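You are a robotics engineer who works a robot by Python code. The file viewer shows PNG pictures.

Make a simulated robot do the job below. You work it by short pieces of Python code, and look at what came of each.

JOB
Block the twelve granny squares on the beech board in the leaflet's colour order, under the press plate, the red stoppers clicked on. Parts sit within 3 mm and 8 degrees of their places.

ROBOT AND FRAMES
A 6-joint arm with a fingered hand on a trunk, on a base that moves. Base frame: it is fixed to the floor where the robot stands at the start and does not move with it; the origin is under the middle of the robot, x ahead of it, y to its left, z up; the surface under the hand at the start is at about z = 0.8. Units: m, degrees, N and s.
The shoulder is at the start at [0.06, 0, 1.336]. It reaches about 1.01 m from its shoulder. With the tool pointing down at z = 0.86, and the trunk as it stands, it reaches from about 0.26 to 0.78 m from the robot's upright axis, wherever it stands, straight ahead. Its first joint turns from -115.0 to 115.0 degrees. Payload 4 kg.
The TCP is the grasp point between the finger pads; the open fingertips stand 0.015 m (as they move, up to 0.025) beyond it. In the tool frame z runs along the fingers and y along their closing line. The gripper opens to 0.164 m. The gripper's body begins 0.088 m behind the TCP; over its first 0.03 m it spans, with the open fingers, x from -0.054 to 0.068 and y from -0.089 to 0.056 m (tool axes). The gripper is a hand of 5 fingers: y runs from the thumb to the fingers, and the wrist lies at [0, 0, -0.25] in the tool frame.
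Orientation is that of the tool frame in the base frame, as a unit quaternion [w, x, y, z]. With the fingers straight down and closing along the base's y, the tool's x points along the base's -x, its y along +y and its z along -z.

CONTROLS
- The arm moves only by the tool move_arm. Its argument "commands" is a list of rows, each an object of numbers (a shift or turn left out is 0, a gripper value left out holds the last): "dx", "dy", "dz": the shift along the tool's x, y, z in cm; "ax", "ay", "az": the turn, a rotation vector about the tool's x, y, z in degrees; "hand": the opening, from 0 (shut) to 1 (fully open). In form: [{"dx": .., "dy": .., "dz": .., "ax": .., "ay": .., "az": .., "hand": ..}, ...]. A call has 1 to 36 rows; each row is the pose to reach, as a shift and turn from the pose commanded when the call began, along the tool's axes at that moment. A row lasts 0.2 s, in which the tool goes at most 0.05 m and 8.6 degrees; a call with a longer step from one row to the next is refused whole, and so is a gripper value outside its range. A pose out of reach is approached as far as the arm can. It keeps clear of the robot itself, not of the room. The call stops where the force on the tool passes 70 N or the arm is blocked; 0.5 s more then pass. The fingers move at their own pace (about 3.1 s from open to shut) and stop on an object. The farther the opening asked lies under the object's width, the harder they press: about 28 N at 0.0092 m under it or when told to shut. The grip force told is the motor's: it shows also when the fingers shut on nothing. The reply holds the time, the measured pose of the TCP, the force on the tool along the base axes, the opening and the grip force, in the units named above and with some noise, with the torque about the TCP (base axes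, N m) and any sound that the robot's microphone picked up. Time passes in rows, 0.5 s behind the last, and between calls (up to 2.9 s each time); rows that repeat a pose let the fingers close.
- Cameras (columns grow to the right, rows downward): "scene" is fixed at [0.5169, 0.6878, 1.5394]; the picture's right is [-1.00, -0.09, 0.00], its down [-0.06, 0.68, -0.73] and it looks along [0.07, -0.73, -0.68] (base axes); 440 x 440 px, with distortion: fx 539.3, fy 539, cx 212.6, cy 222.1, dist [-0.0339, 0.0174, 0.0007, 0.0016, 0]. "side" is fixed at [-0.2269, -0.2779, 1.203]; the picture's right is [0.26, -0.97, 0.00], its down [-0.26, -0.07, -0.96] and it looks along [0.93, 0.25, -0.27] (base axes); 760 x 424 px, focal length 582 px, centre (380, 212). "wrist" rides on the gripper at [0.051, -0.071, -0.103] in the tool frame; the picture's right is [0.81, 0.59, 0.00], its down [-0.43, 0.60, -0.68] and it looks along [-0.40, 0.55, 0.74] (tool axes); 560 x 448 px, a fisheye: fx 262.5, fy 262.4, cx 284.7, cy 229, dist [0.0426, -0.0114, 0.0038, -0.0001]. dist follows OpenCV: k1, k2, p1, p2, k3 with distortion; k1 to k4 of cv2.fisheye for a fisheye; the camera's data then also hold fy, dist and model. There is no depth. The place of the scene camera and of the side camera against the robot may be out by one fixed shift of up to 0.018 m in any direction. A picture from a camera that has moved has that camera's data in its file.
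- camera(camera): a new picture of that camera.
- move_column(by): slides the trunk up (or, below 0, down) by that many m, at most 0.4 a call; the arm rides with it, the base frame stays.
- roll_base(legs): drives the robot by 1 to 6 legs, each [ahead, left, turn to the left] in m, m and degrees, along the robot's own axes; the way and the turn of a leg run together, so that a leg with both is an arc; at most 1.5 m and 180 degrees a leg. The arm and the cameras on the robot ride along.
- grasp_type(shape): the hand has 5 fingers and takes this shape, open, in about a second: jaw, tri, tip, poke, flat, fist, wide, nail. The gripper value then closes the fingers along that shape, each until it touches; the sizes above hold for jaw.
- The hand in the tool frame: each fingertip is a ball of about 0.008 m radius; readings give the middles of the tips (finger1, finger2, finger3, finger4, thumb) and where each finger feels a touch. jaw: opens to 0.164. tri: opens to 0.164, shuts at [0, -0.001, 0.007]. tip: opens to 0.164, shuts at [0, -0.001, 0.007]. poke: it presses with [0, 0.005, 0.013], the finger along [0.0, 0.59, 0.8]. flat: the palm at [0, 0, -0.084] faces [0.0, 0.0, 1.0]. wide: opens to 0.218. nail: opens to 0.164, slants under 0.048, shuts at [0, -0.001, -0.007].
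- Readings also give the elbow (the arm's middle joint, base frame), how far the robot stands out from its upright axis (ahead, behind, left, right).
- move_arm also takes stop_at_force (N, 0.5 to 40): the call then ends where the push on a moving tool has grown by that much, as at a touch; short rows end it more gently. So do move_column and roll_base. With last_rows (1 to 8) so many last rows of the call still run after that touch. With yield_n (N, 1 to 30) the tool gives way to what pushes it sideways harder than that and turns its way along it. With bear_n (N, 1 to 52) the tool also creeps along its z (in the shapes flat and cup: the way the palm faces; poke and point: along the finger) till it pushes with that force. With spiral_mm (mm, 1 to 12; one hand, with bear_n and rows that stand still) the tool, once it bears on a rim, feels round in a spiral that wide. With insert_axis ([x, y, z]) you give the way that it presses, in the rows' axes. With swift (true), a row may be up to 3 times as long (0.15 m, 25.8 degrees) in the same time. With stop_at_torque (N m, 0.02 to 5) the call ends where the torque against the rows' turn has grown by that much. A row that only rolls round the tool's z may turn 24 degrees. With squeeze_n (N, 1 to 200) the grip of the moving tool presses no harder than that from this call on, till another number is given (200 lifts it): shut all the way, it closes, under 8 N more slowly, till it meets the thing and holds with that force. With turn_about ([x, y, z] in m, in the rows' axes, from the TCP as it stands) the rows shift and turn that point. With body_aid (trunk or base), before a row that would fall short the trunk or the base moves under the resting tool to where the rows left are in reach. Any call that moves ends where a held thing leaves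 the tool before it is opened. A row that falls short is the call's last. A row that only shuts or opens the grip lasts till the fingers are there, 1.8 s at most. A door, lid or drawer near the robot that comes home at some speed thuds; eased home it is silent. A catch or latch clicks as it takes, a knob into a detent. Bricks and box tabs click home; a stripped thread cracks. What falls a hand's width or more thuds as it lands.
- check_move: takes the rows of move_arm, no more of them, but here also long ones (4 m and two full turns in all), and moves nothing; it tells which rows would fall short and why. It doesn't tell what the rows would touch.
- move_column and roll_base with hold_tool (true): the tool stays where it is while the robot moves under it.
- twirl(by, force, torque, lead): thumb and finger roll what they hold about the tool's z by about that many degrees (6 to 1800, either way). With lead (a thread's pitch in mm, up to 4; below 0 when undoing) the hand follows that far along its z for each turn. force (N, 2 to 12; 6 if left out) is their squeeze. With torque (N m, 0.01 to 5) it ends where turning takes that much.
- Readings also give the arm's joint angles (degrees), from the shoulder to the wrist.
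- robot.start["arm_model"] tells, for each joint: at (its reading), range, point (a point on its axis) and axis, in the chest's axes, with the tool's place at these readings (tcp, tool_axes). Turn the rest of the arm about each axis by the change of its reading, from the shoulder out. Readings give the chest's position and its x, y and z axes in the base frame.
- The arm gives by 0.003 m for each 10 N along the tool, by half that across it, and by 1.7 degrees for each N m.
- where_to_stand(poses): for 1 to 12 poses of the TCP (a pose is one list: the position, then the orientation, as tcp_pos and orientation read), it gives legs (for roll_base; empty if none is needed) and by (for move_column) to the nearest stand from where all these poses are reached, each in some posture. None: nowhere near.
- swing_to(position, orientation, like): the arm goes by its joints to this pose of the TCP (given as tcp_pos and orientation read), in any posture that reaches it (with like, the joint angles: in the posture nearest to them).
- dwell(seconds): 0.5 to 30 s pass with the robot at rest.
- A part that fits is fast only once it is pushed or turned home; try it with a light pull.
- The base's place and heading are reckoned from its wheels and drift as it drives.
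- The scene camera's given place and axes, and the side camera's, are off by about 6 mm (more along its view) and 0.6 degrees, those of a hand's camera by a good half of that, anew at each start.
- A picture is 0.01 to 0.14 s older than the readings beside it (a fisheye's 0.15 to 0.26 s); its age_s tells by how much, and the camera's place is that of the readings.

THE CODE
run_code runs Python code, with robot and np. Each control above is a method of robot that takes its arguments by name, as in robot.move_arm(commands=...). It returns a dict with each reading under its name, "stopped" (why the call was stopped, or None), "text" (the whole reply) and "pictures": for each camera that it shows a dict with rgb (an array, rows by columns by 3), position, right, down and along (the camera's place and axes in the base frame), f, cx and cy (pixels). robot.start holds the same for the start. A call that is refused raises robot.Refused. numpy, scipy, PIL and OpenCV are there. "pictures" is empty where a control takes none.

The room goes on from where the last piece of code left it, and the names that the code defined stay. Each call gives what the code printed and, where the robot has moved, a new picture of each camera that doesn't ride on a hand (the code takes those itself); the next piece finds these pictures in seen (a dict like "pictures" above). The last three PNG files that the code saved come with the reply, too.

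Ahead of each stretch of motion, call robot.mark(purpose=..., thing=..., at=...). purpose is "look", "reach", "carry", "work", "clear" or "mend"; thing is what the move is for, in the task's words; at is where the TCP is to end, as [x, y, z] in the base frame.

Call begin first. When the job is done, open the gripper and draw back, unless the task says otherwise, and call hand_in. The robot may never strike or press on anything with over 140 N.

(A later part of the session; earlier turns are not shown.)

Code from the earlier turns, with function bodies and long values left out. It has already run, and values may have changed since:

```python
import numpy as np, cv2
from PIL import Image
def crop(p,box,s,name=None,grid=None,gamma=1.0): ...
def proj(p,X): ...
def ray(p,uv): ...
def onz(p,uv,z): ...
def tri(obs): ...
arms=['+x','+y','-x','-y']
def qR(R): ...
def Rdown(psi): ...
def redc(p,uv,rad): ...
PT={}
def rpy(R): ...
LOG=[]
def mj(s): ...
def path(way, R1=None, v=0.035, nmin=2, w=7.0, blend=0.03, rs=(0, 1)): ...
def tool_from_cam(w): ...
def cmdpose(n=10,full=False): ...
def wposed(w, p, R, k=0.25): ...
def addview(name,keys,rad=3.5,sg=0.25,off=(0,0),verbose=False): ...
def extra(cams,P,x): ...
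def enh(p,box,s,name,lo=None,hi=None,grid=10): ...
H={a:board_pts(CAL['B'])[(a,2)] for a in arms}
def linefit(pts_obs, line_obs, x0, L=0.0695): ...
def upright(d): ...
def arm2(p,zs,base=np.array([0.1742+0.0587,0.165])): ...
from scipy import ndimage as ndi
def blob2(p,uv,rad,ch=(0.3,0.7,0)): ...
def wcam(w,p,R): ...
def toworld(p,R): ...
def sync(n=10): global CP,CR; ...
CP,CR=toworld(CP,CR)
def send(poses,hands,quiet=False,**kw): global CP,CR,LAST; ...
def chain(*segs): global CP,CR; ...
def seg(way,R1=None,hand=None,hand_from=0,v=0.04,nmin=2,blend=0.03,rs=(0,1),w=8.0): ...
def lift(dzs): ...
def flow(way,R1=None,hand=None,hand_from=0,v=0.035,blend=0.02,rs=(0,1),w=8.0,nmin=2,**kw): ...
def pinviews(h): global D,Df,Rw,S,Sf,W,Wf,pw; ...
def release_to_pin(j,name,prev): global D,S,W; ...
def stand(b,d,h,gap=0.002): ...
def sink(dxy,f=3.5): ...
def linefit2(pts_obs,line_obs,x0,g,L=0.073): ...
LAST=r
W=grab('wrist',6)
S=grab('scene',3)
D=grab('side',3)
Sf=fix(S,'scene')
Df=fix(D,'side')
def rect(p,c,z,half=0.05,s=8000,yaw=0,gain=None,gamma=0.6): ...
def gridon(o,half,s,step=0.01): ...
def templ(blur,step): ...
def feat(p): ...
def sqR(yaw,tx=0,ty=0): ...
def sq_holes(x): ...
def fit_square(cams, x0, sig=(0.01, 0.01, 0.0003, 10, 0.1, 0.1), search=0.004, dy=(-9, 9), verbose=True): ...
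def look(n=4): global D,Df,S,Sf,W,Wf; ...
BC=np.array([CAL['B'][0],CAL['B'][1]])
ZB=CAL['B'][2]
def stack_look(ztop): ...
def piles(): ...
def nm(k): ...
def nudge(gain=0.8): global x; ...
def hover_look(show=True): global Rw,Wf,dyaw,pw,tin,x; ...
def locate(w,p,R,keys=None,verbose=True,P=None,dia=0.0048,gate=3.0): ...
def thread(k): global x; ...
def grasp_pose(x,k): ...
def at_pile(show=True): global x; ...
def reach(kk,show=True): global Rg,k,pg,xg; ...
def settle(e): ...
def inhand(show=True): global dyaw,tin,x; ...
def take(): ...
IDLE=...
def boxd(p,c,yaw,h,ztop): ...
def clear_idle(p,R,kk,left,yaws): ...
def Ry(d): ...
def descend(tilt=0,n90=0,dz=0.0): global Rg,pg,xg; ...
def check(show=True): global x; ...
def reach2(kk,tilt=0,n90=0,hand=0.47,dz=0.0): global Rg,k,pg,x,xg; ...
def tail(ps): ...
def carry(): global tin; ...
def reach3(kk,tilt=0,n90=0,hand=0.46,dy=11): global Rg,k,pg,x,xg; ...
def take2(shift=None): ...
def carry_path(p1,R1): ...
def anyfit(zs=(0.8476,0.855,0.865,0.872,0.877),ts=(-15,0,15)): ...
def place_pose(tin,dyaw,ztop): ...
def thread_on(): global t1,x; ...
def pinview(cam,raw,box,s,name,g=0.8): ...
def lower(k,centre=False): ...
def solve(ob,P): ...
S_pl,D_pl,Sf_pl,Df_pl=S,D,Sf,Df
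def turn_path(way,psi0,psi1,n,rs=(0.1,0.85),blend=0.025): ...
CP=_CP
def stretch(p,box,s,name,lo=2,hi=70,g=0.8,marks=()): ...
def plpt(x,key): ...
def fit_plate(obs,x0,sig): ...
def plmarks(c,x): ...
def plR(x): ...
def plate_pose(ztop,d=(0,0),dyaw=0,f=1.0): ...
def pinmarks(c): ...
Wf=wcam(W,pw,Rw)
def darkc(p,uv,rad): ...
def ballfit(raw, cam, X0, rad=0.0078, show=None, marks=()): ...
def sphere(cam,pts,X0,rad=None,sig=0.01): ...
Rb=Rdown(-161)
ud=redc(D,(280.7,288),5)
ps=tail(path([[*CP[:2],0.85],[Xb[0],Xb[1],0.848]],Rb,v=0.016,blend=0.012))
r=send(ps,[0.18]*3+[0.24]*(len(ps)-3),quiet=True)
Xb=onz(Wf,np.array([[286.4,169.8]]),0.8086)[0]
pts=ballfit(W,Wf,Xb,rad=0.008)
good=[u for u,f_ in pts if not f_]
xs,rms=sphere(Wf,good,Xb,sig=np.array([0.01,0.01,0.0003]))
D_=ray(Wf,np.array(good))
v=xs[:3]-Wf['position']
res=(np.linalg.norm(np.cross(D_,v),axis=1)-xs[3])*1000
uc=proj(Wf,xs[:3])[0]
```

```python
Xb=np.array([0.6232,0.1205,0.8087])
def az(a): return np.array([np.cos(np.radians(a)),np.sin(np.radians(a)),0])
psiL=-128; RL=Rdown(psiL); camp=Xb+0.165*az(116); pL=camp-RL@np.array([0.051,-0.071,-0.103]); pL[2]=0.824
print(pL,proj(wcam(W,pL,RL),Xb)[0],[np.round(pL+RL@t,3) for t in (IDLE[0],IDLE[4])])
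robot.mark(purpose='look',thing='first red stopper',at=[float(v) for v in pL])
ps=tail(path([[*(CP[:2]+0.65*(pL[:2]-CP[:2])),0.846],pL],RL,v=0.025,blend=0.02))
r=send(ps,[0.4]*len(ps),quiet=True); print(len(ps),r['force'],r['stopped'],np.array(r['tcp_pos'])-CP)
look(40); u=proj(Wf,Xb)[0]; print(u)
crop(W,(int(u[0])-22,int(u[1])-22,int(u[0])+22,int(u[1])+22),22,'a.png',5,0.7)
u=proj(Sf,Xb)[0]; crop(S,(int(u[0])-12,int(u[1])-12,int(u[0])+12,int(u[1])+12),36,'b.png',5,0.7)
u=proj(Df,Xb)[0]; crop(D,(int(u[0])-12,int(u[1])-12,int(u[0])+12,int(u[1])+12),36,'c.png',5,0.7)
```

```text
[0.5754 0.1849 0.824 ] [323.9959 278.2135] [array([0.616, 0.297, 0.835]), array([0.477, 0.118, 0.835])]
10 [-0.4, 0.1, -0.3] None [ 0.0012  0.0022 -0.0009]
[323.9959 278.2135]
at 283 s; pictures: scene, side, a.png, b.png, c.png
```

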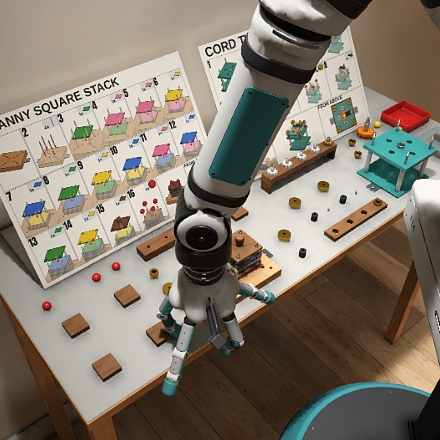

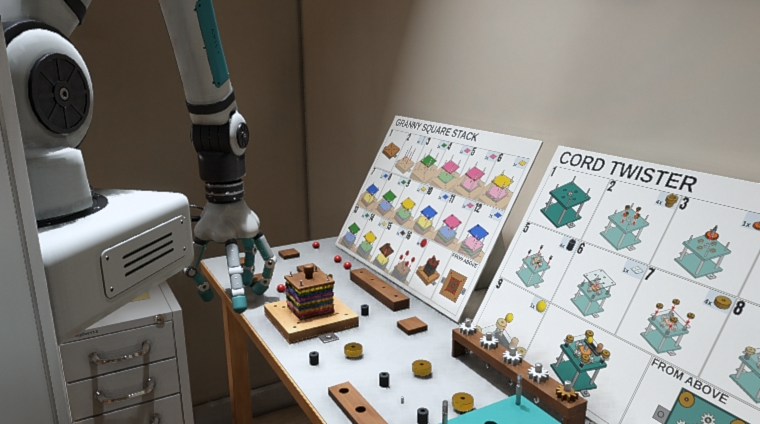

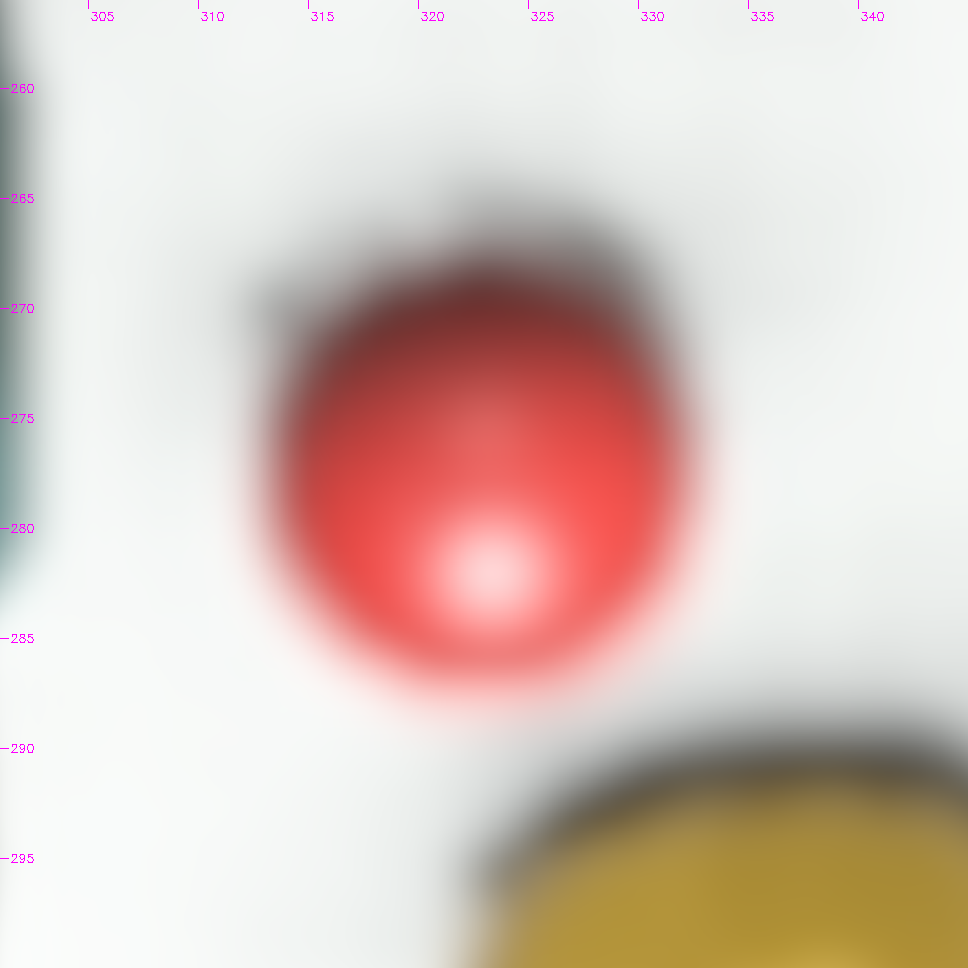

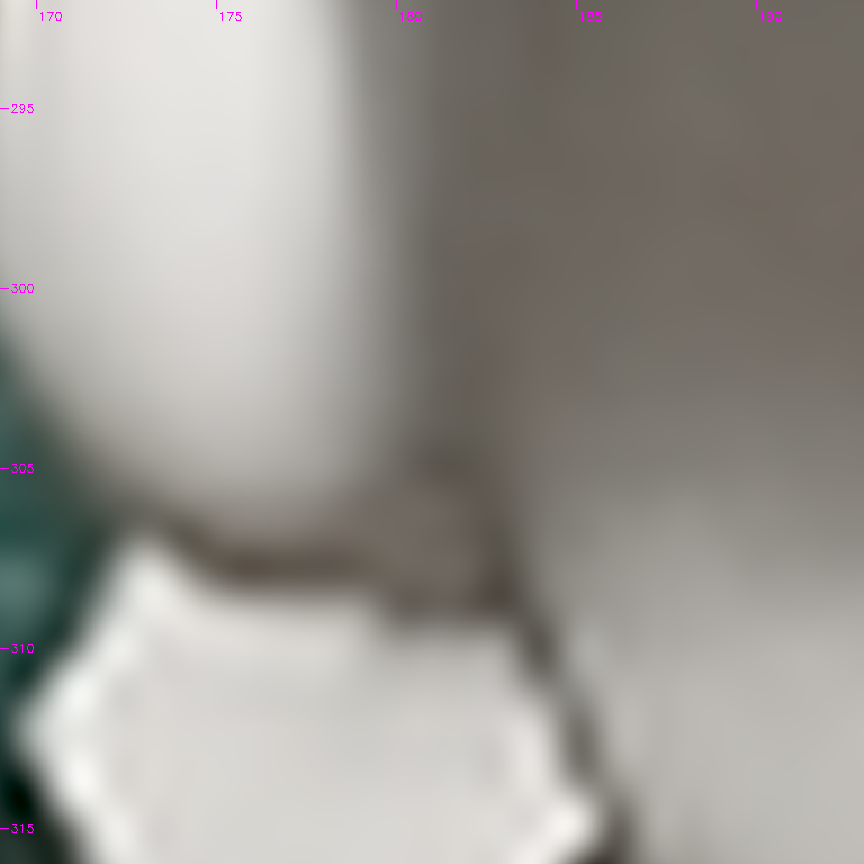

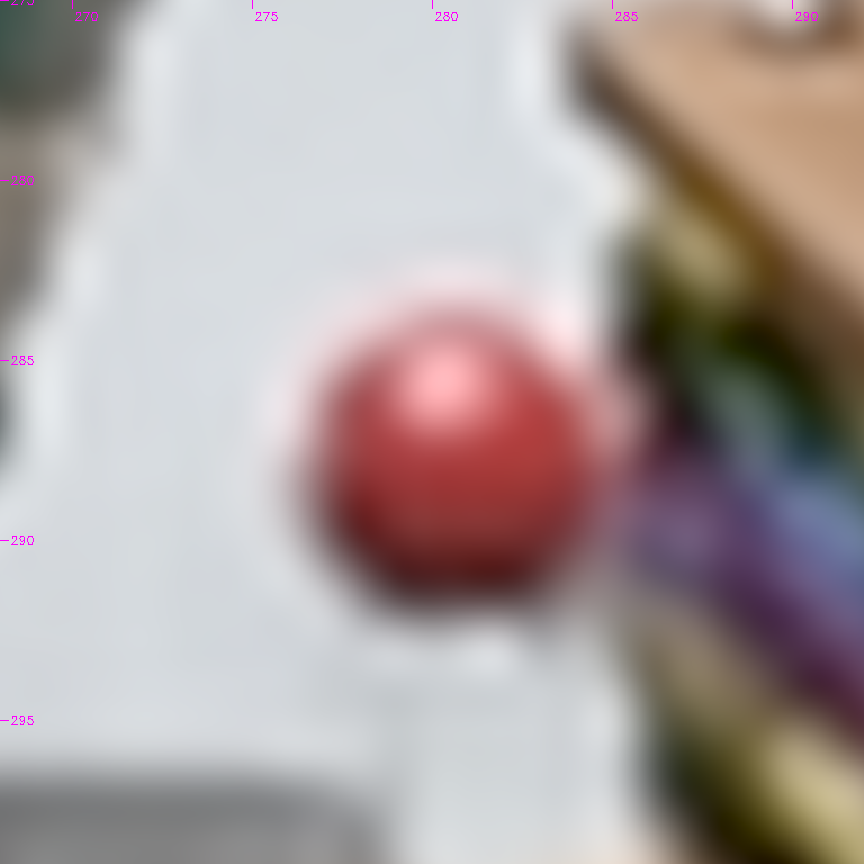

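```python
look(100)
im=W['rgb'].astype(float); x0,y0=308,262; sub=im[y0:y0+31,x0:x0+31]
np.set_printoptions(linewidth=250)
print(np.round(sub[3:17,3:28,0]).astype(int))
R_=np.log(sub[...,0]+5); lap=ndi.gaussian_laplace(R_,1.0)
def pan(a,lo,hi): return cv2.resize(np.clip((a-lo)/(hi-lo),0,1).astype(np.float32),None,fx=16,fy=16,interpolation=cv2.INTER_CUBIC).clip(0,1)
o=np.vstack([np.hstack([pan(R_,3.8,5.5),pan(-lap,-0.15,0.15)]),np.hstack([pan(np.log(sub[...,1]+5),3,5),pan((sub[...,0]-sub[...,1])/(sub[...,0]+sub[...,1]),0,0.7)])])
Image.fromarray((o*255).astype(np.uint8)).save('a.png')
crop(W,(0,0,560,448),1.9,'b.png',40,0.8)
```

```text
[[227 226 223 219 214 209 205 201 198 193 183 172 165 164 166 170 175 184 197 207 213 216 217 219 221]
 [224 222 218 212 204 196 189 182 181 179 168 154 144 140 140 140 141 151 169 188 202 210 214 216 219]
 [219 216 209 200 189 180 171 160 156 153 142 126 117 115 115 114 112 118 136 160 184 202 211 215 218]
 [214 206 193 181 170 161 149 133 123 116 105  93  87  88  91  94  94  97 110 135 166 191 207 214 218]
 [209 193 172 156 148 139 123 104  92  85  79  73  72  74  78  81  84  87  96 118 150 181 202 212 216]
 [206 185 158 137 126 114  97  82  75  75  76  76  78  80  82  84  84  86  92 109 139 172 198 211 217]
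 [207 187 159 132 110  94  82  78  81  86  91  95  98 100 101 101  99  97  97 108 132 165 195 212 220]
 [210 193 165 131 103  89  87  92  99 107 113 118 122 125 126 126 124 119 113 115 131 162 194 215 223]
 [215 198 166 129 104  97 103 112 121 129 137 143 148 151 152 152 150 145 136 129 138 165 196 218 226]
 [218 200 165 128 110 112 123 134 144 152 160 168 175 177 177 176 174 169 159 147 148 169 198 219 228]
 [221 203 166 131 121 131 144 154 164 173 182 191 198 200 198 197 194 190 180 167 162 175 199 221 230]
 [225 208 172 141 136 149 162 173 182 191 199 208 215 217 215 213 211 207 199 186 177 185 206 226 234]
 [230 214 181 154 151 166 180 189 198 205 212 219 224 227 227 226 225 222 215 202 193 198 215 232 237]
 [234 220 191 166 165 181 194 203 211 217 222 227 232 234 235 236 236 234 227 215 205 209 223 236 238]]
at 283 s; pictures: a.png, b.png
```

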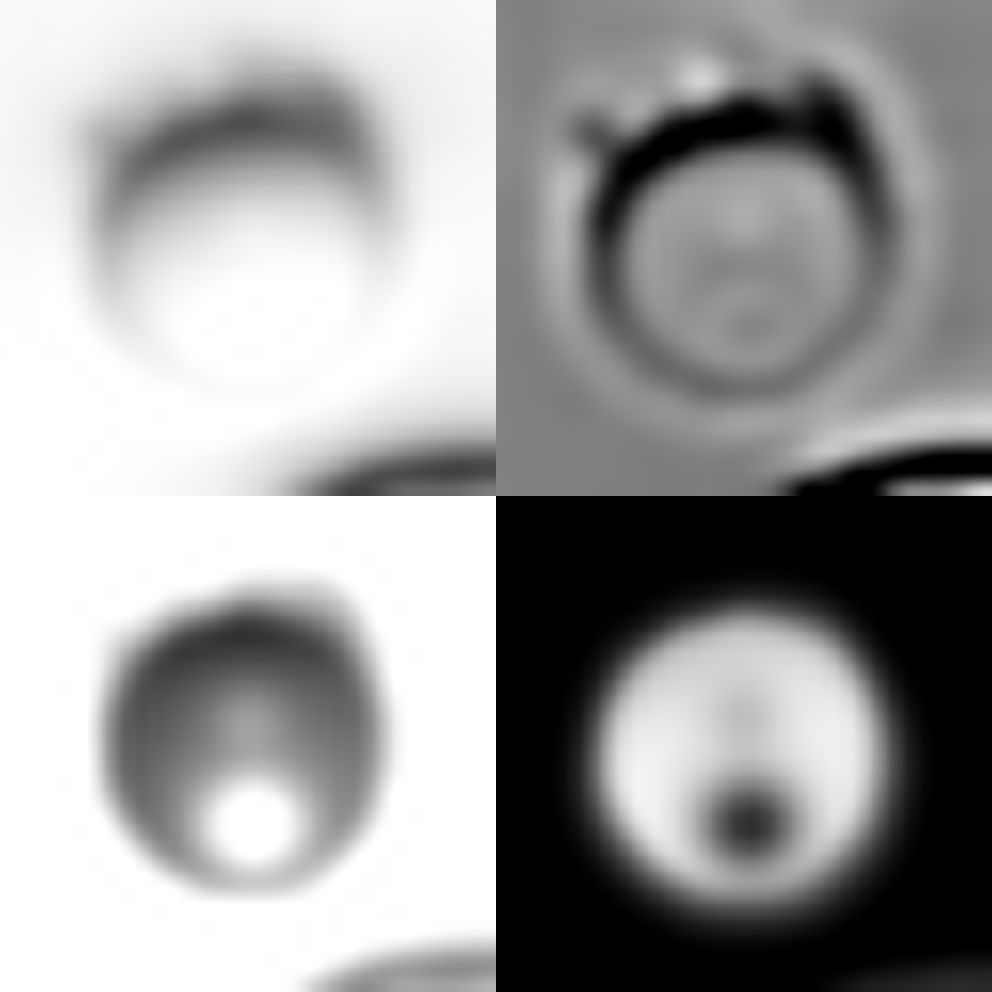

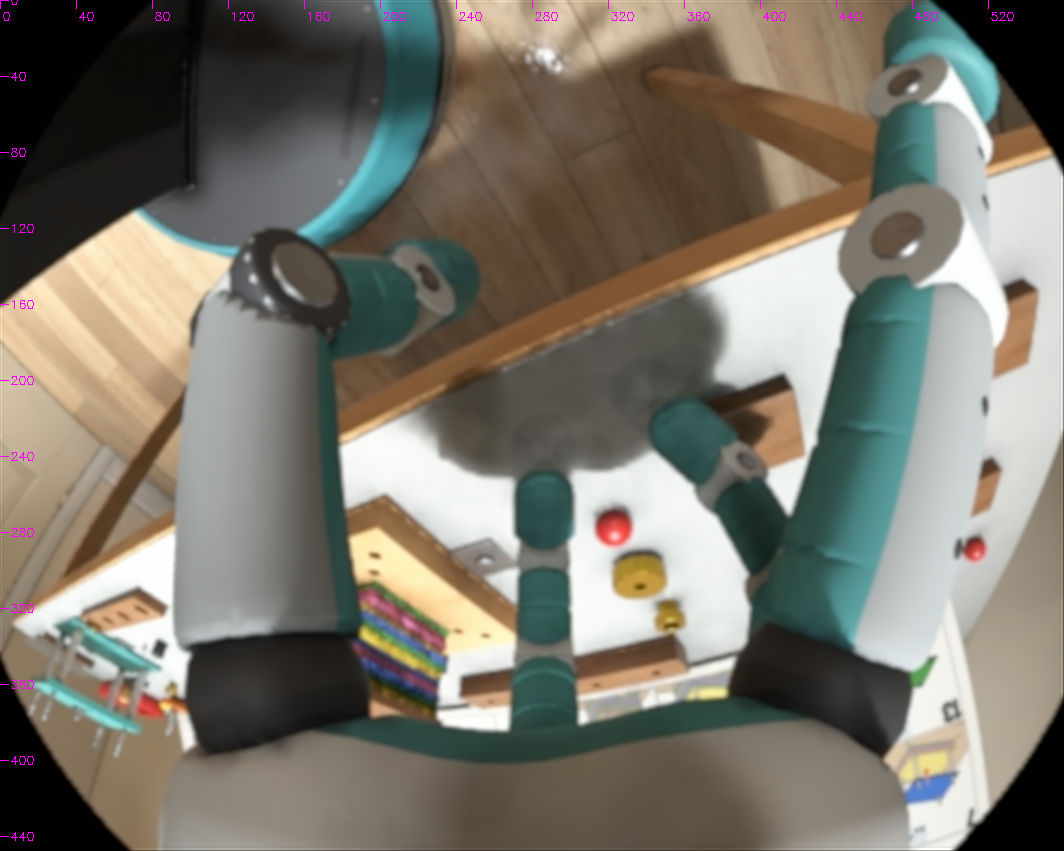

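```python
crop(S_pl,(85,200,230,310),7,'a.png',10,0.8)
def fingers(rt,sag=0):
    # centre-line points with radii, tool frame
    P=[]
    for a in (-90,54,126):   # tool-plane angle measured as world azimuth minus psi
        line=[(rt,0.0062,0.008),(rt+0.0113,-0.0058,0.0085),(0.5*(rt+0.0113)+0.022+0.25*(rt-0.014),-0.021,0.009),(0.043+0.55*(rt-0.014),-0.035,0.010),(0.042,-0.088,0.011)]
        for (r0,z0,w0),(r1,z1,w1) in zip(line,line[1:]):
            for s in (0,0.33,0.66): P.append((a,r0+s*(r1-r0),z0+s*(z1-z0),w0+s*(w1-w0)))
    for a in (198,-18):
        for rr,zz in ([(0.119,-0.011)]+([(0.106,-0.0006),(0.100,0.003)] if sag else [])):
            for s in (0,0.15,0.3,0.6): P.append((a,rr+s*(0.045-rr),zz+s*(-0.09-zz),0.009))
    P.append((234,0.087,-0.103,0.022))
    return np.array(P)
def clearance(p,psi,rt,obst,sag=1):
    F=fingers(rt,sag); an=np.radians(F[:,0]+psi); Q=np.c_[p[0]+F[:,1]*np.cos(an),p[1]+F[:,1]*np.sin(an),p[2]-F[:,2]]; out={}
    for n_,fn in obst.items(): out[n_]=min(fn(q)-w for q,w in zip(Q,F[:,3]))
    return out
def cyl(c,r_,zt): return lambda q: np.hypot(max(np.hypot(q[0]-c[0],q[1]-c[1])-r_,0),max(q[2]-zt,0))
def sph(c,r_=0.008): return lambda q: np.linalg.norm(q-c)-r_
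def box(c,yaw,hx,hy,zt):
    a=np.radians(yaw)
    def f(q):
        d=q[:2]-np.array(c[:2]); u=np.abs([d[0]*np.cos(a)+d[1]*np.sin(a),-d[0]*np.sin(a)+d[1]*np.cos(a)])-[hx,hy]; w=np.r_[u,q[2]-zt]; return np.linalg.norm(np.maximum(w,0))+min(w.max(),0)
    return f
rk=onz(Sf_pl,np.array([[136.3,247.0],[145.0,254.5],[210.5,220.3],[202,212.3]]),0.817); print(rk)
print(tri([(Sf_pl,np.array([210.5,220.3])),(Df_pl,np.array([393.5,302.0]))]))
print('wheel',onz(Sf_pl,np.array([[169.3,288.]]),0.811),'bush',onz(Sf_pl,np.array([[153.7,271.]]),0.811))
```

```text
[[ 0.7242  0.0006  0.817 ]
 [ 0.7045  0.0182  0.817 ]
 [ 0.5925 -0.0844  0.817 ]
 [ 0.6116 -0.1063  0.817 ]]
(array([ 0.5929, -0.0851,  0.8174]), [array([-0.17, -0.39]), array([-0.36,  0.4 ])])
wheel [[0.6493 0.0885 0.811 ]] bush [[0.6831 0.0517 0.811 ]]
at 283 s; pictures: a.png
```

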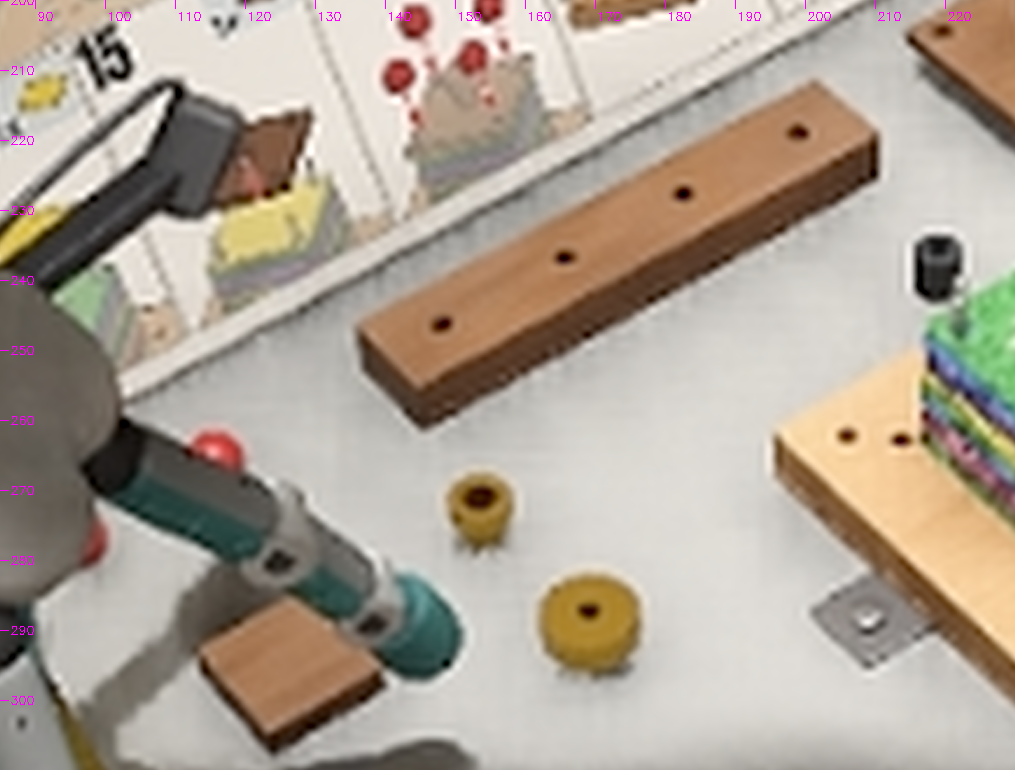

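```python
wh=tri([(Sf_pl,np.array([169.1,287.2])),(Df_pl,np.array([302.7,280.8]))]); bu=tri([(Sf_pl,np.array([153.6,271.0])),(Df_pl,np.array([327.6,275.5]))]); print(wh,bu)
ris={'rP':onz(Sf,np.array([[106.5,366.]]),0.8107)[0],'rY':onz(Sf,np.array([[75.7,325.]]),0.8107)[0],'rB':onz(Sf_pl,np.array([[126.3,295.]]),0.8107)[0],'rG':onz(Sf_pl,np.array([[160,332.5]]),0.8107)[0]}; print(ris)
BALL={0:Xb.copy(),1:PT['ball1'].copy(),2:PT['ball2'].copy(),3:PT['ball3'].copy()}
def obstacles(skip=None,on=()):
    O={'rack':box(rk.mean(0),43,0.0765,0.0145,0.8175),'wheel':cyl(wh[0],0.0125,wh[0][2]+0.001),'bush':cyl(bu[0],0.008,bu[0][2]+0.001),'board':box(BC,44,0.056,0.056,ZB),
       'stack':box(BC,44,0.0295,0.0295,0.872),'knob':cyl(BC,0.0075,0.8925),'leaf':lambda q:(0.53+0.57*(q[2]-0.807)-(q[0]*0.70-q[1]*0.714))*0.87}
    for n_,c in ris.items(): O[n_]=box(c,44,0.0165,0.0165,0.8107)
    for b,c in BALL.items():
        if b!=skip: O['ball%d'%b]=sph(c)
    for a in on: O['on'+a]=sph(H[a]+[0,0,0.061])
    return O
for b in (1,2,3,0):
    print('ball',b)
    for psi in range(-260,50,10):
        c=clearance(np.r_[BALL[b][:2],0.816],psi,0.021,obstacles(b)); m=min(c,key=c.get)
        if c[m]>0.003: print('  ',psi,m,round(c[m]*1000,1),end=';')
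    print()
for a in arms:
    print('pin',a)
    for on in ((),[q for q in arms if q!=a]):
        O=obstacles(None,on); O.pop('stack')
        for psi in range(-260,50,8):
            c=clearance(H[a]+[0,0,0.061+0.0075],psi,0.018,O); m=min(c,key=c.get)
            if c[m]>0.003: print('  ',psi,round(c[m]*1000,1),end=';')
        print()
```

```text
(array([0.6492, 0.0895, 0.8141]), [array([0.05, 0.09]), array([ 0.07, -0.07])]) (array([0.6822, 0.0553, 0.8145]), [array([0.1 , 0.22]), array([ 0.17, -0.17])])
{'rP': array([0.7235, 0.2514, 0.8107]), 'rY': array([0.7917, 0.1803, 0.8107]), 'rB': array([0.7213, 0.1104, 0.8107]), 'rG': array([0.6509, 0.1824, 0.8107])}
ball 1

ball 2

ball 3
   -140 leaf 4.9;   -130 leaf 4.7;
ball 0
   -260 rack 7.9;   -230 bush 11.5;   -60 wheel 7.5;   -50 rack 11.2;   -40 bush 3.5;   -20 bush 3.1;
pin +x
   -196 3.0;   -188 6.1;   -180 8.9;   -172 11.4;   -164 13.8;   -156 11.9;   -148 9.5;   -140 6.8;   -132 3.8;   -52 3.0;   -44 6.1;   -36 8.9;   -28 11.4;   -20 13.8;   -12 11.9;   -4 9.5;   4 6.8;   12 3.8;
   -172 4.9;   -164 7.7;   -156 5.5;   -148 3.3;   -28 4.9;   -20 7.7;   -12 5.5;   -4 3.3;
pin +y
   -260 4.6;   -100 5.4;   -92 8.2;   -84 10.8;   -76 13.2;   -68 12.6;   -60 10.1;   -52 7.6;   -44 4.6;   44 5.4;
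   -84 4.4;   -76 7.0;   -68 6.2;   -60 3.8;
pin -x
   -228 4.6;   -220 7.6;   -212 10.1;   -204 12.6;   -196 13.2;   -188 10.7;   -180 8.2;   -172 5.3;   -12 4.6;   -4 7.6;   4 10.1;   12 12.6;   20 13.2;   28 10.7;   36 8.2;   44 5.3;
   -212 3.8;   -204 6.3;   -196 7.0;   -188 4.3;   4 3.8;   12 6.3;   20 7.0;   28 4.3;
pin -y
   -260 12.0;   -252 13.8;   -244 11.3;   -236 8.8;   -228 6.1;   -140 3.9;   -132 6.9;   -124 9.5;   -116 12.0;   -108 13.8;   -100 11.3;   -92 8.8;   -84 6.1;
   -260 5.6;   -252 7.6;   -244 4.9;   -124 3.3;   -116 5.6;   -108 7.6;   -100 4.9;
at 283 s; pictures: none, as the robot has not moved
```

```python
look(12)
crop(S,(20,235,130,315),9,'a.png',10,0.8); crop(D,(320,100,560,330),4.2,'b.png',20,0.8)
for b in (1,2):
    for psi in range(-180,-90,10):
        c=clearance(np.r_[BALL[b][:2],0.816],psi,0.021,obstacles(b)); print(b,psi,{k_:round(float(v)*1000,1) for k_,v in c.items() if v<0.006})
```

```text
1 -180 {'wheel': -6.2, 'leaf': -17.7}
1 -170 {'bush': 5.9, 'leaf': -3.0}
1 -160 {'leaf': -1.1}
1 -150 {'leaf': 0.3}
1 -140 {'leaf': 2.5}
1 -130 {'rack': -8.0, 'leaf': 2.2}
1 -120 {'rack': -13.5, 'leaf': 0.1}
1 -110 {'rack': -4.3, 'leaf': -1.2}
1 -100 {'leaf': -4.7, 'ball2': 3.3}
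2 -180 {'leaf': -17.3, 'rB': 2.5, 'ball1': 0.6}
2 -170 {'wheel': 4.0, 'leaf': -2.7, 'ball1': 3.3}
2 -160 {'bush': -3.3, 'leaf': -0.7, 'ball3': -2.7}
2 -150 {'bush': -9.0, 'leaf': 0.7, 'ball3': -11.0}
2 -140 {'bush': 5.8, 'leaf': 2.9, 'ball3': 4.6}
2 -130 {'rack': -6.6, 'leaf': 2.6, 'rY': 5.6}
2 -120 {'rack': -13.5, 'leaf': 0.5, 'rY': -6.6}
2 -110 {'rack': -5.7, 'leaf': -0.8, 'rY': -6.7}
2 -100 {'leaf': -4.3, 'rY': -3.7}
at 283 s; pictures: a.png, b.png
```

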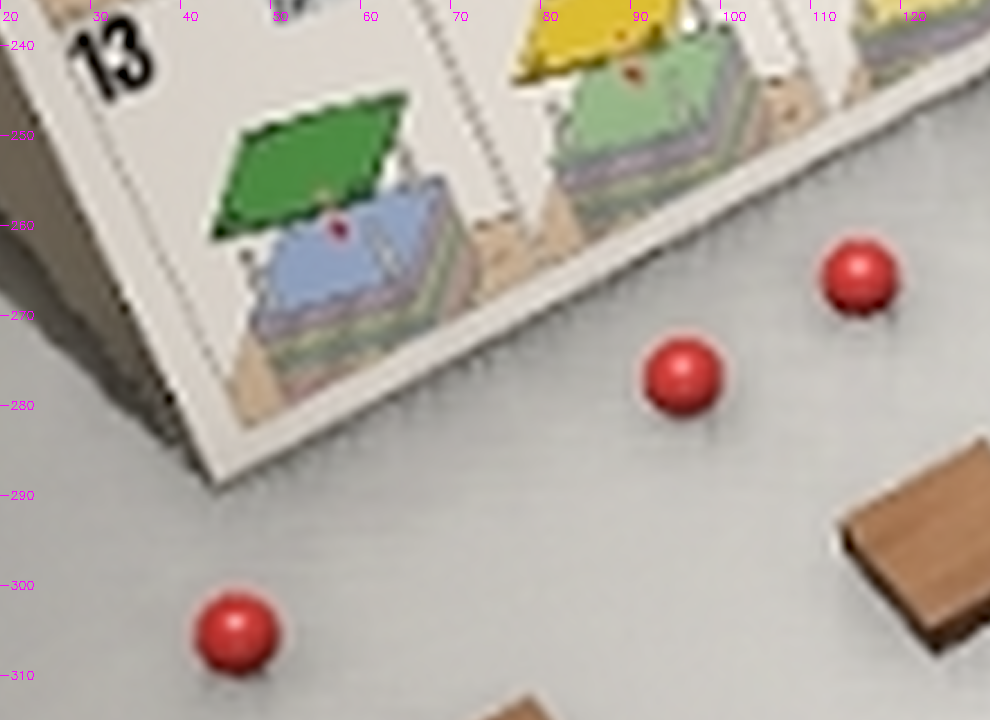

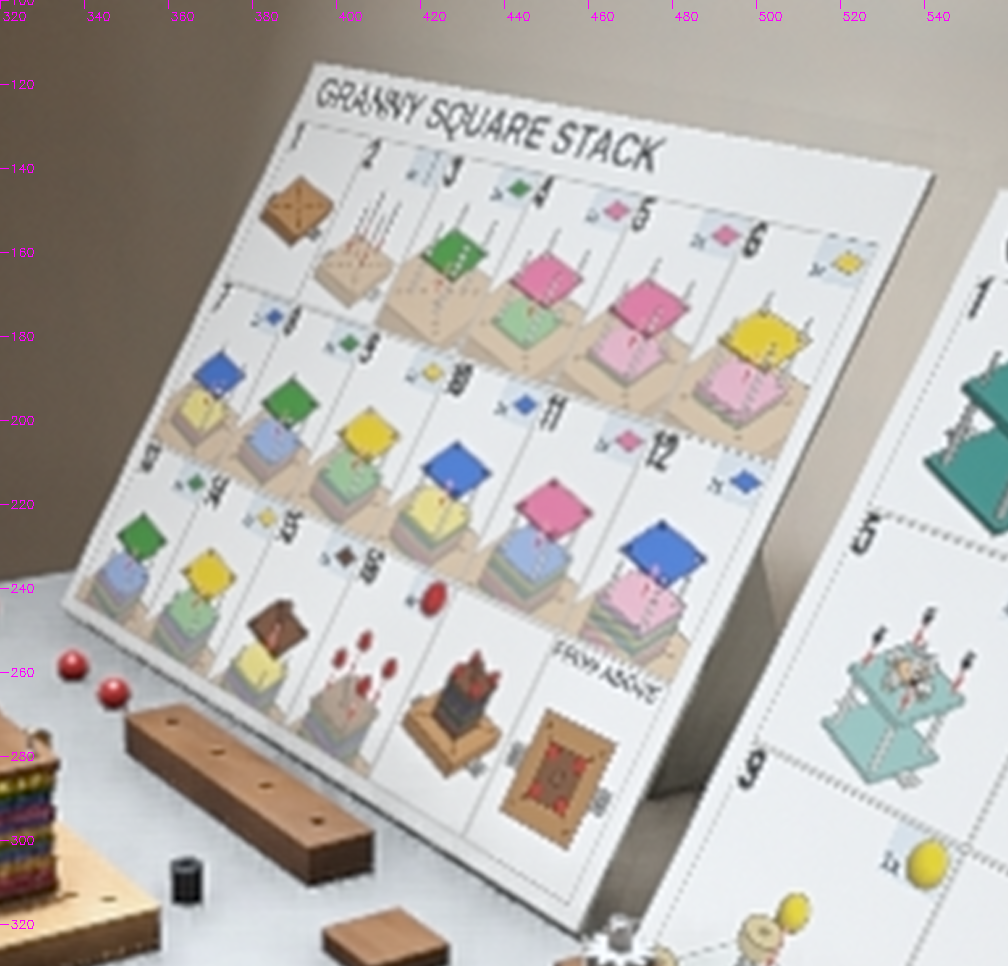

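```python
crop(S,(130,40,230,200),6,'a.png',10,0.8)
L=[tri([(Sf,np.array(a)),(Df,np.array(b))]) for a,b in (((44.0,288.3),(335.2,244.0)),((223.8,190.8),(457.5,320.5)),((178.5,51.5),(541.5,140.7)),((54.3,253.2),(353.7,227.7)),((151.6,183.8),(423.0,242.6)),((118,96.2),(466.7,150.2)),((86.2,108.2),(443.6,144.8)))]
for l in L: print(l)
Q=np.array([l[0] for l in L]); c0=Q.mean(0); nL=np.linalg.svd(Q-c0)[2][2]; nL*=np.sign(nL[2]); print(nL,(Q-c0)@nL*1000); LC=c0
_ob=obstacles
def obstacles(skip=None,on=()):
    O=_ob(skip,on); O['leaf']=lambda q:(q-LC)@nL; return O
for b in (1,2,3):
    for psi in range(-165,-100,5):
        c=clearance(np.r_[BALL[b][:2],0.816],psi,0.021,obstacles(b)); print(b,psi,{k_:round(float(v)*1000,1) for k_,v in c.items() if v<0.008})
```

```text
(array([0.8704, 0.1056, 0.8065]), [array([0.05, 0.12]), array([ 0.08, -0.08])])
(array([ 0.5739, -0.1888,  0.8075]), [array([-0.05, -0.13]), array([-0.13,  0.16])])
(array([ 0.6738, -0.2938,  1.0669]), [array([-0.03, -0.31]), array([-0.19,  0.35])])
(array([0.8567, 0.06  , 0.8498]), [array([0.04, 0.11]), array([ 0.06, -0.07])])
(array([ 0.7093, -0.1102,  0.8801]), [array([0.01, 0.04]), array([ 0.03, -0.04])])
(array([ 0.771 , -0.1728,  1.0324]), [array([0.02, 0.12]), array([ 0.07, -0.11])])
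(array([ 0.8183, -0.1259,  1.0328]), [array([0.06, 0.27]), array([ 0.13, -0.23])])
[-0.6123  0.6188  0.4921] [-0.5237 -0.6426  0.8414  0.9266  0.7914 -0.8483 -0.5448]
1 -165 {'bush': 7.4, 'leaf': 2.1}
1 -160 {'leaf': 2.4}
1 -155 {'leaf': 3.0}
1 -150 {'leaf': 3.8}
1 -145 {'leaf': 4.8}
1 -140 {'leaf': 6.0}
1 -135 {'rack': 0.5, 'leaf': 7.2}
1 -130 {'rack': -8.0, 'leaf': 5.8}
1 -125 {'rack': -13.5, 'leaf': 4.7, 'rY': 5.8}
1 -120 {'rack': -13.5, 'leaf': 3.7}
1 -115 {'rack': -12.9, 'leaf': 2.9}
1 -110 {'rack': -4.3, 'leaf': 2.4, 'ball2': 7.2}
1 -105 {'rack': 4.3, 'leaf': 2.0, 'ball2': 5.2}
2 -165 {'wheel': 5.1, 'bush': 5.3, 'leaf': 2.2, 'ball1': 5.2, 'ball3': 5.7}
2 -160 {'bush': -3.3, 'leaf': 2.6, 'ball1': 7.2, 'ball3': -2.7}
2 -155 {'bush': -9.0, 'leaf': 3.2, 'ball3': -10.3}
2 -150 {'bush': -9.0, 'leaf': 4.0, 'ball3': -11.0}
2 -145 {'bush': -2.8, 'leaf': 5.0, 'ball3': -3.7}
2 -140 {'bush': 5.8, 'leaf': 6.2, 'ball3': 4.6}
2 -135 {'rack': 1.9, 'leaf': 7.3}
2 -130 {'rack': -6.6, 'leaf': 6.0, 'rY': 5.6}
2 -125 {'rack': -13.5, 'leaf': 4.8, 'rY': -1.2}
2 -120 {'rack': -13.5, 'leaf': 3.9, 'rY': -6.6}
2 -115 {'rack': -13.5, 'leaf': 3.1, 'rY': -6.7}
2 -110 {'rack': -5.7, 'leaf': 2.6, 'rY': -6.7}
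2 -105 {'rack': 2.8, 'leaf': 2.2, 'rY': -6.7}
3 -165 {'leaf': 3.9}
3 -160 {'leaf': 4.3}
3 -155 {'leaf': 4.9}
3 -150 {'leaf': 5.7, 'rB': 4.3}
3 -145 {'leaf': 6.7, 'rB': 1.2}
3 -140 {'leaf': 7.8, 'rB': 5.1}
3 -135 {}
3 -130 {'leaf': 7.7, 'ball2': 7.4}
3 -125 {'leaf': 6.5, 'ball2': -1.0}
3 -120 {'leaf': 5.6, 'ball2': -8.9}
3 -115 {'leaf': 4.8, 'ball2': -11.9}
3 -110 {'leaf': 4.2, 'ball2': -5.3}
3 -105 {'leaf': 3.9, 'ball2': 3.0}
at 283 s; pictures: a.png
```

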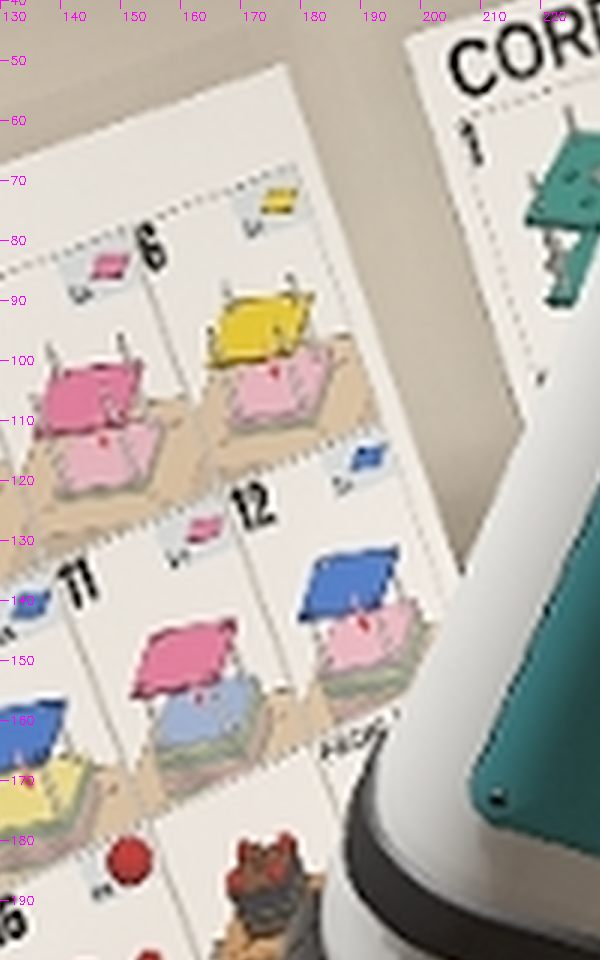

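```python
def pathclear(ps,rt,O,sag=0):
    worst={}
    for p,R in ps:
        c=clearance(p,rpy(R)[2],rt,O,sag)
        for k_,v in c.items(): worst[k_]=min(worst.get(k_,9),v)
    return {k_:round(float(v)*1000,1) for k_,v in worst.items() if v<0.02}
def ball_here(X0,zfix=0.8086,name='a.png'):
    look(16)
    u0=redc(W,proj(Wf,X0)[0],262*0.008/np.linalg.norm(X0-Wf['position']))[0]; X1=onz(Wf,np.array([u0]),zfix)[0]
    pts=ballfit(W,Wf,X1,rad=0.008); good=[u for u,f_ in pts if not f_]
    xs,rms=sphere(Wf,good,X1,sig=np.array([0.01,0.01,0.0002])); print('ball',np.round(xs,4),len(good),'rms mm %.2f'%(rms*1000),'in tool mm',np.round(CR.T@(xs[:3]-CP)*1000,1),'reading-cmd',np.round((np.array(LAST['tcp_pos'])-CP)*1000,1))
    u=proj(Wf,xs[:3])[0].astype(int); stretch(W,(u[0]-50,u[1]-45,u[0]+50,u[1]+45),9,name,lo=0,hi=100,marks=[(u_,(0,255,255)) for u_ in good[::3]])
    return xs[:3]
def to_ball(b,psi,name,zc=0.91,hand=0.2):
    global PSI
    X=BALL[b]; R=Rdown(psi); ph=np.r_[X[:2],0.841]; d=ph[:2]-CP[:2]
    ps=tail(path([[*CP[:2],max(zc,CP[2]+0.02)],[*(CP[:2]+0.7*d),zc],[*ph[:2],0.885],ph],R,v=0.032,blend=0.025,rs=(0.15,0.75) if abs(psi-rpy(CR)[2])>20 else (0,1)))
    print(len(ps),pathclear(ps,0.025,obstacles(b,ON)))
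    robot.mark(purpose='reach',thing=name,at=[float(X[0]),float(X[1]),0.816])
    return ps
ON=[]
ps=to_ball(1,-141,'first red stopper',zc=0.905)
r=send(ps,[0.3]*3+[0.2]*(len(ps)-3),quiet=True); print(r['force'],r['stopped'])
Xs=ball_here(BALL[1])
crop(D,(290,190,400,290),8,'b.png',10,0.8)
```

```text
18 {'leaf': 15.0, 'rG': 18.9}
[0.1, 0.2, -0.2] None
ball [0.7542 0.0439 0.8086 0.0076] 58 rms mm 152.74 in tool mm [-0.3 -1.6 32.4] reading-cmd [-2.   0.3  0.1]
at 287 s; pictures: scene, side, a.png, b.png
```

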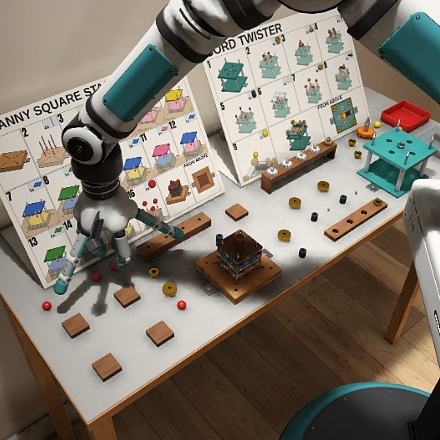

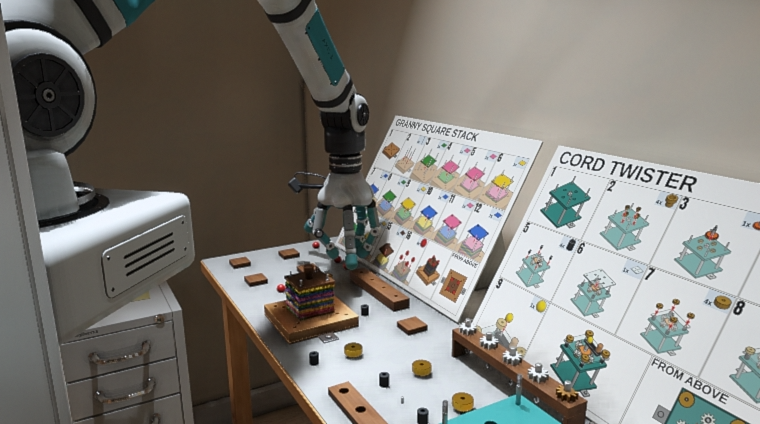

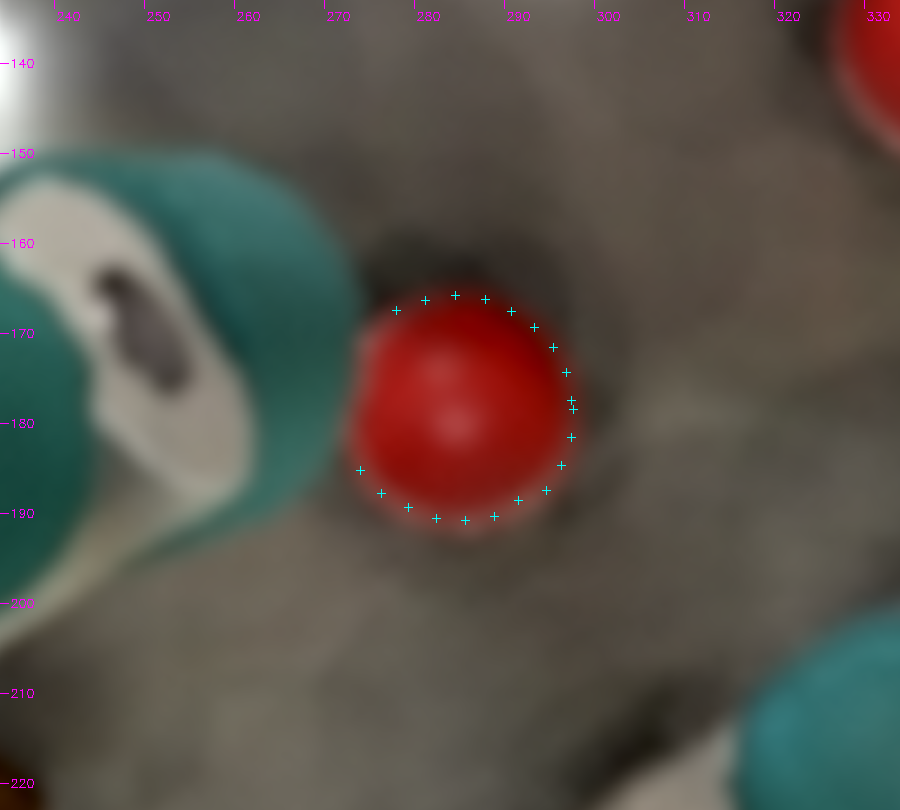

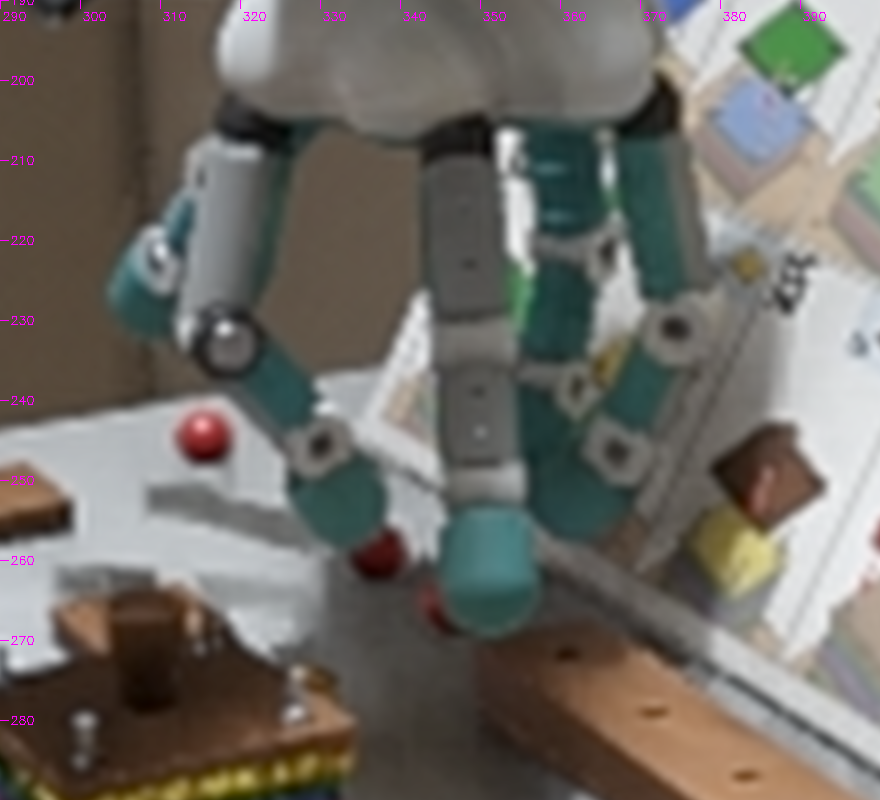

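```python
def sink_ball(Xs,f=0.8):
    p=CP.copy(); p[:2]+=f*(Xs[:2]-(CP+CR@np.array([0,0.0002,0]))[:2]); 
    zs=[0.836,0.829,0.823,0.819,0.8172,0.8165]
    ps=[(np.r_[p[:2],z],CR) for z in zs]
    r=send(ps,[0.17]*len(ps),quiet=True); print(r['force'],r['stopped'],r['fingertips'],r.get('touch'))
    return ball_here(np.r_[CP[:2],0.8086])
Xs=sink_ball(Xs)
crop(D,(290,210,400,290),8,'b.png',10,0.7)
```

```text
[-0.7, -0.8, -0.1] None [[0.1135, -0.0373, -0.0112], [0.0125, 0.0168, 0.0065], [-0.0132, 0.0181, 0.0058], [-0.1078, -0.0349, -0.0066], [0.0002, -0.0226, 0.0066]] None
ball [0.7537 0.0447 0.8086 0.008 ] 68 rms mm 208.50 in tool mm [ 0.  -1.1  7.9] reading-cmd [0.  0.6 0.5]
at 288 s; pictures: scene, side, a.png, b.png
```

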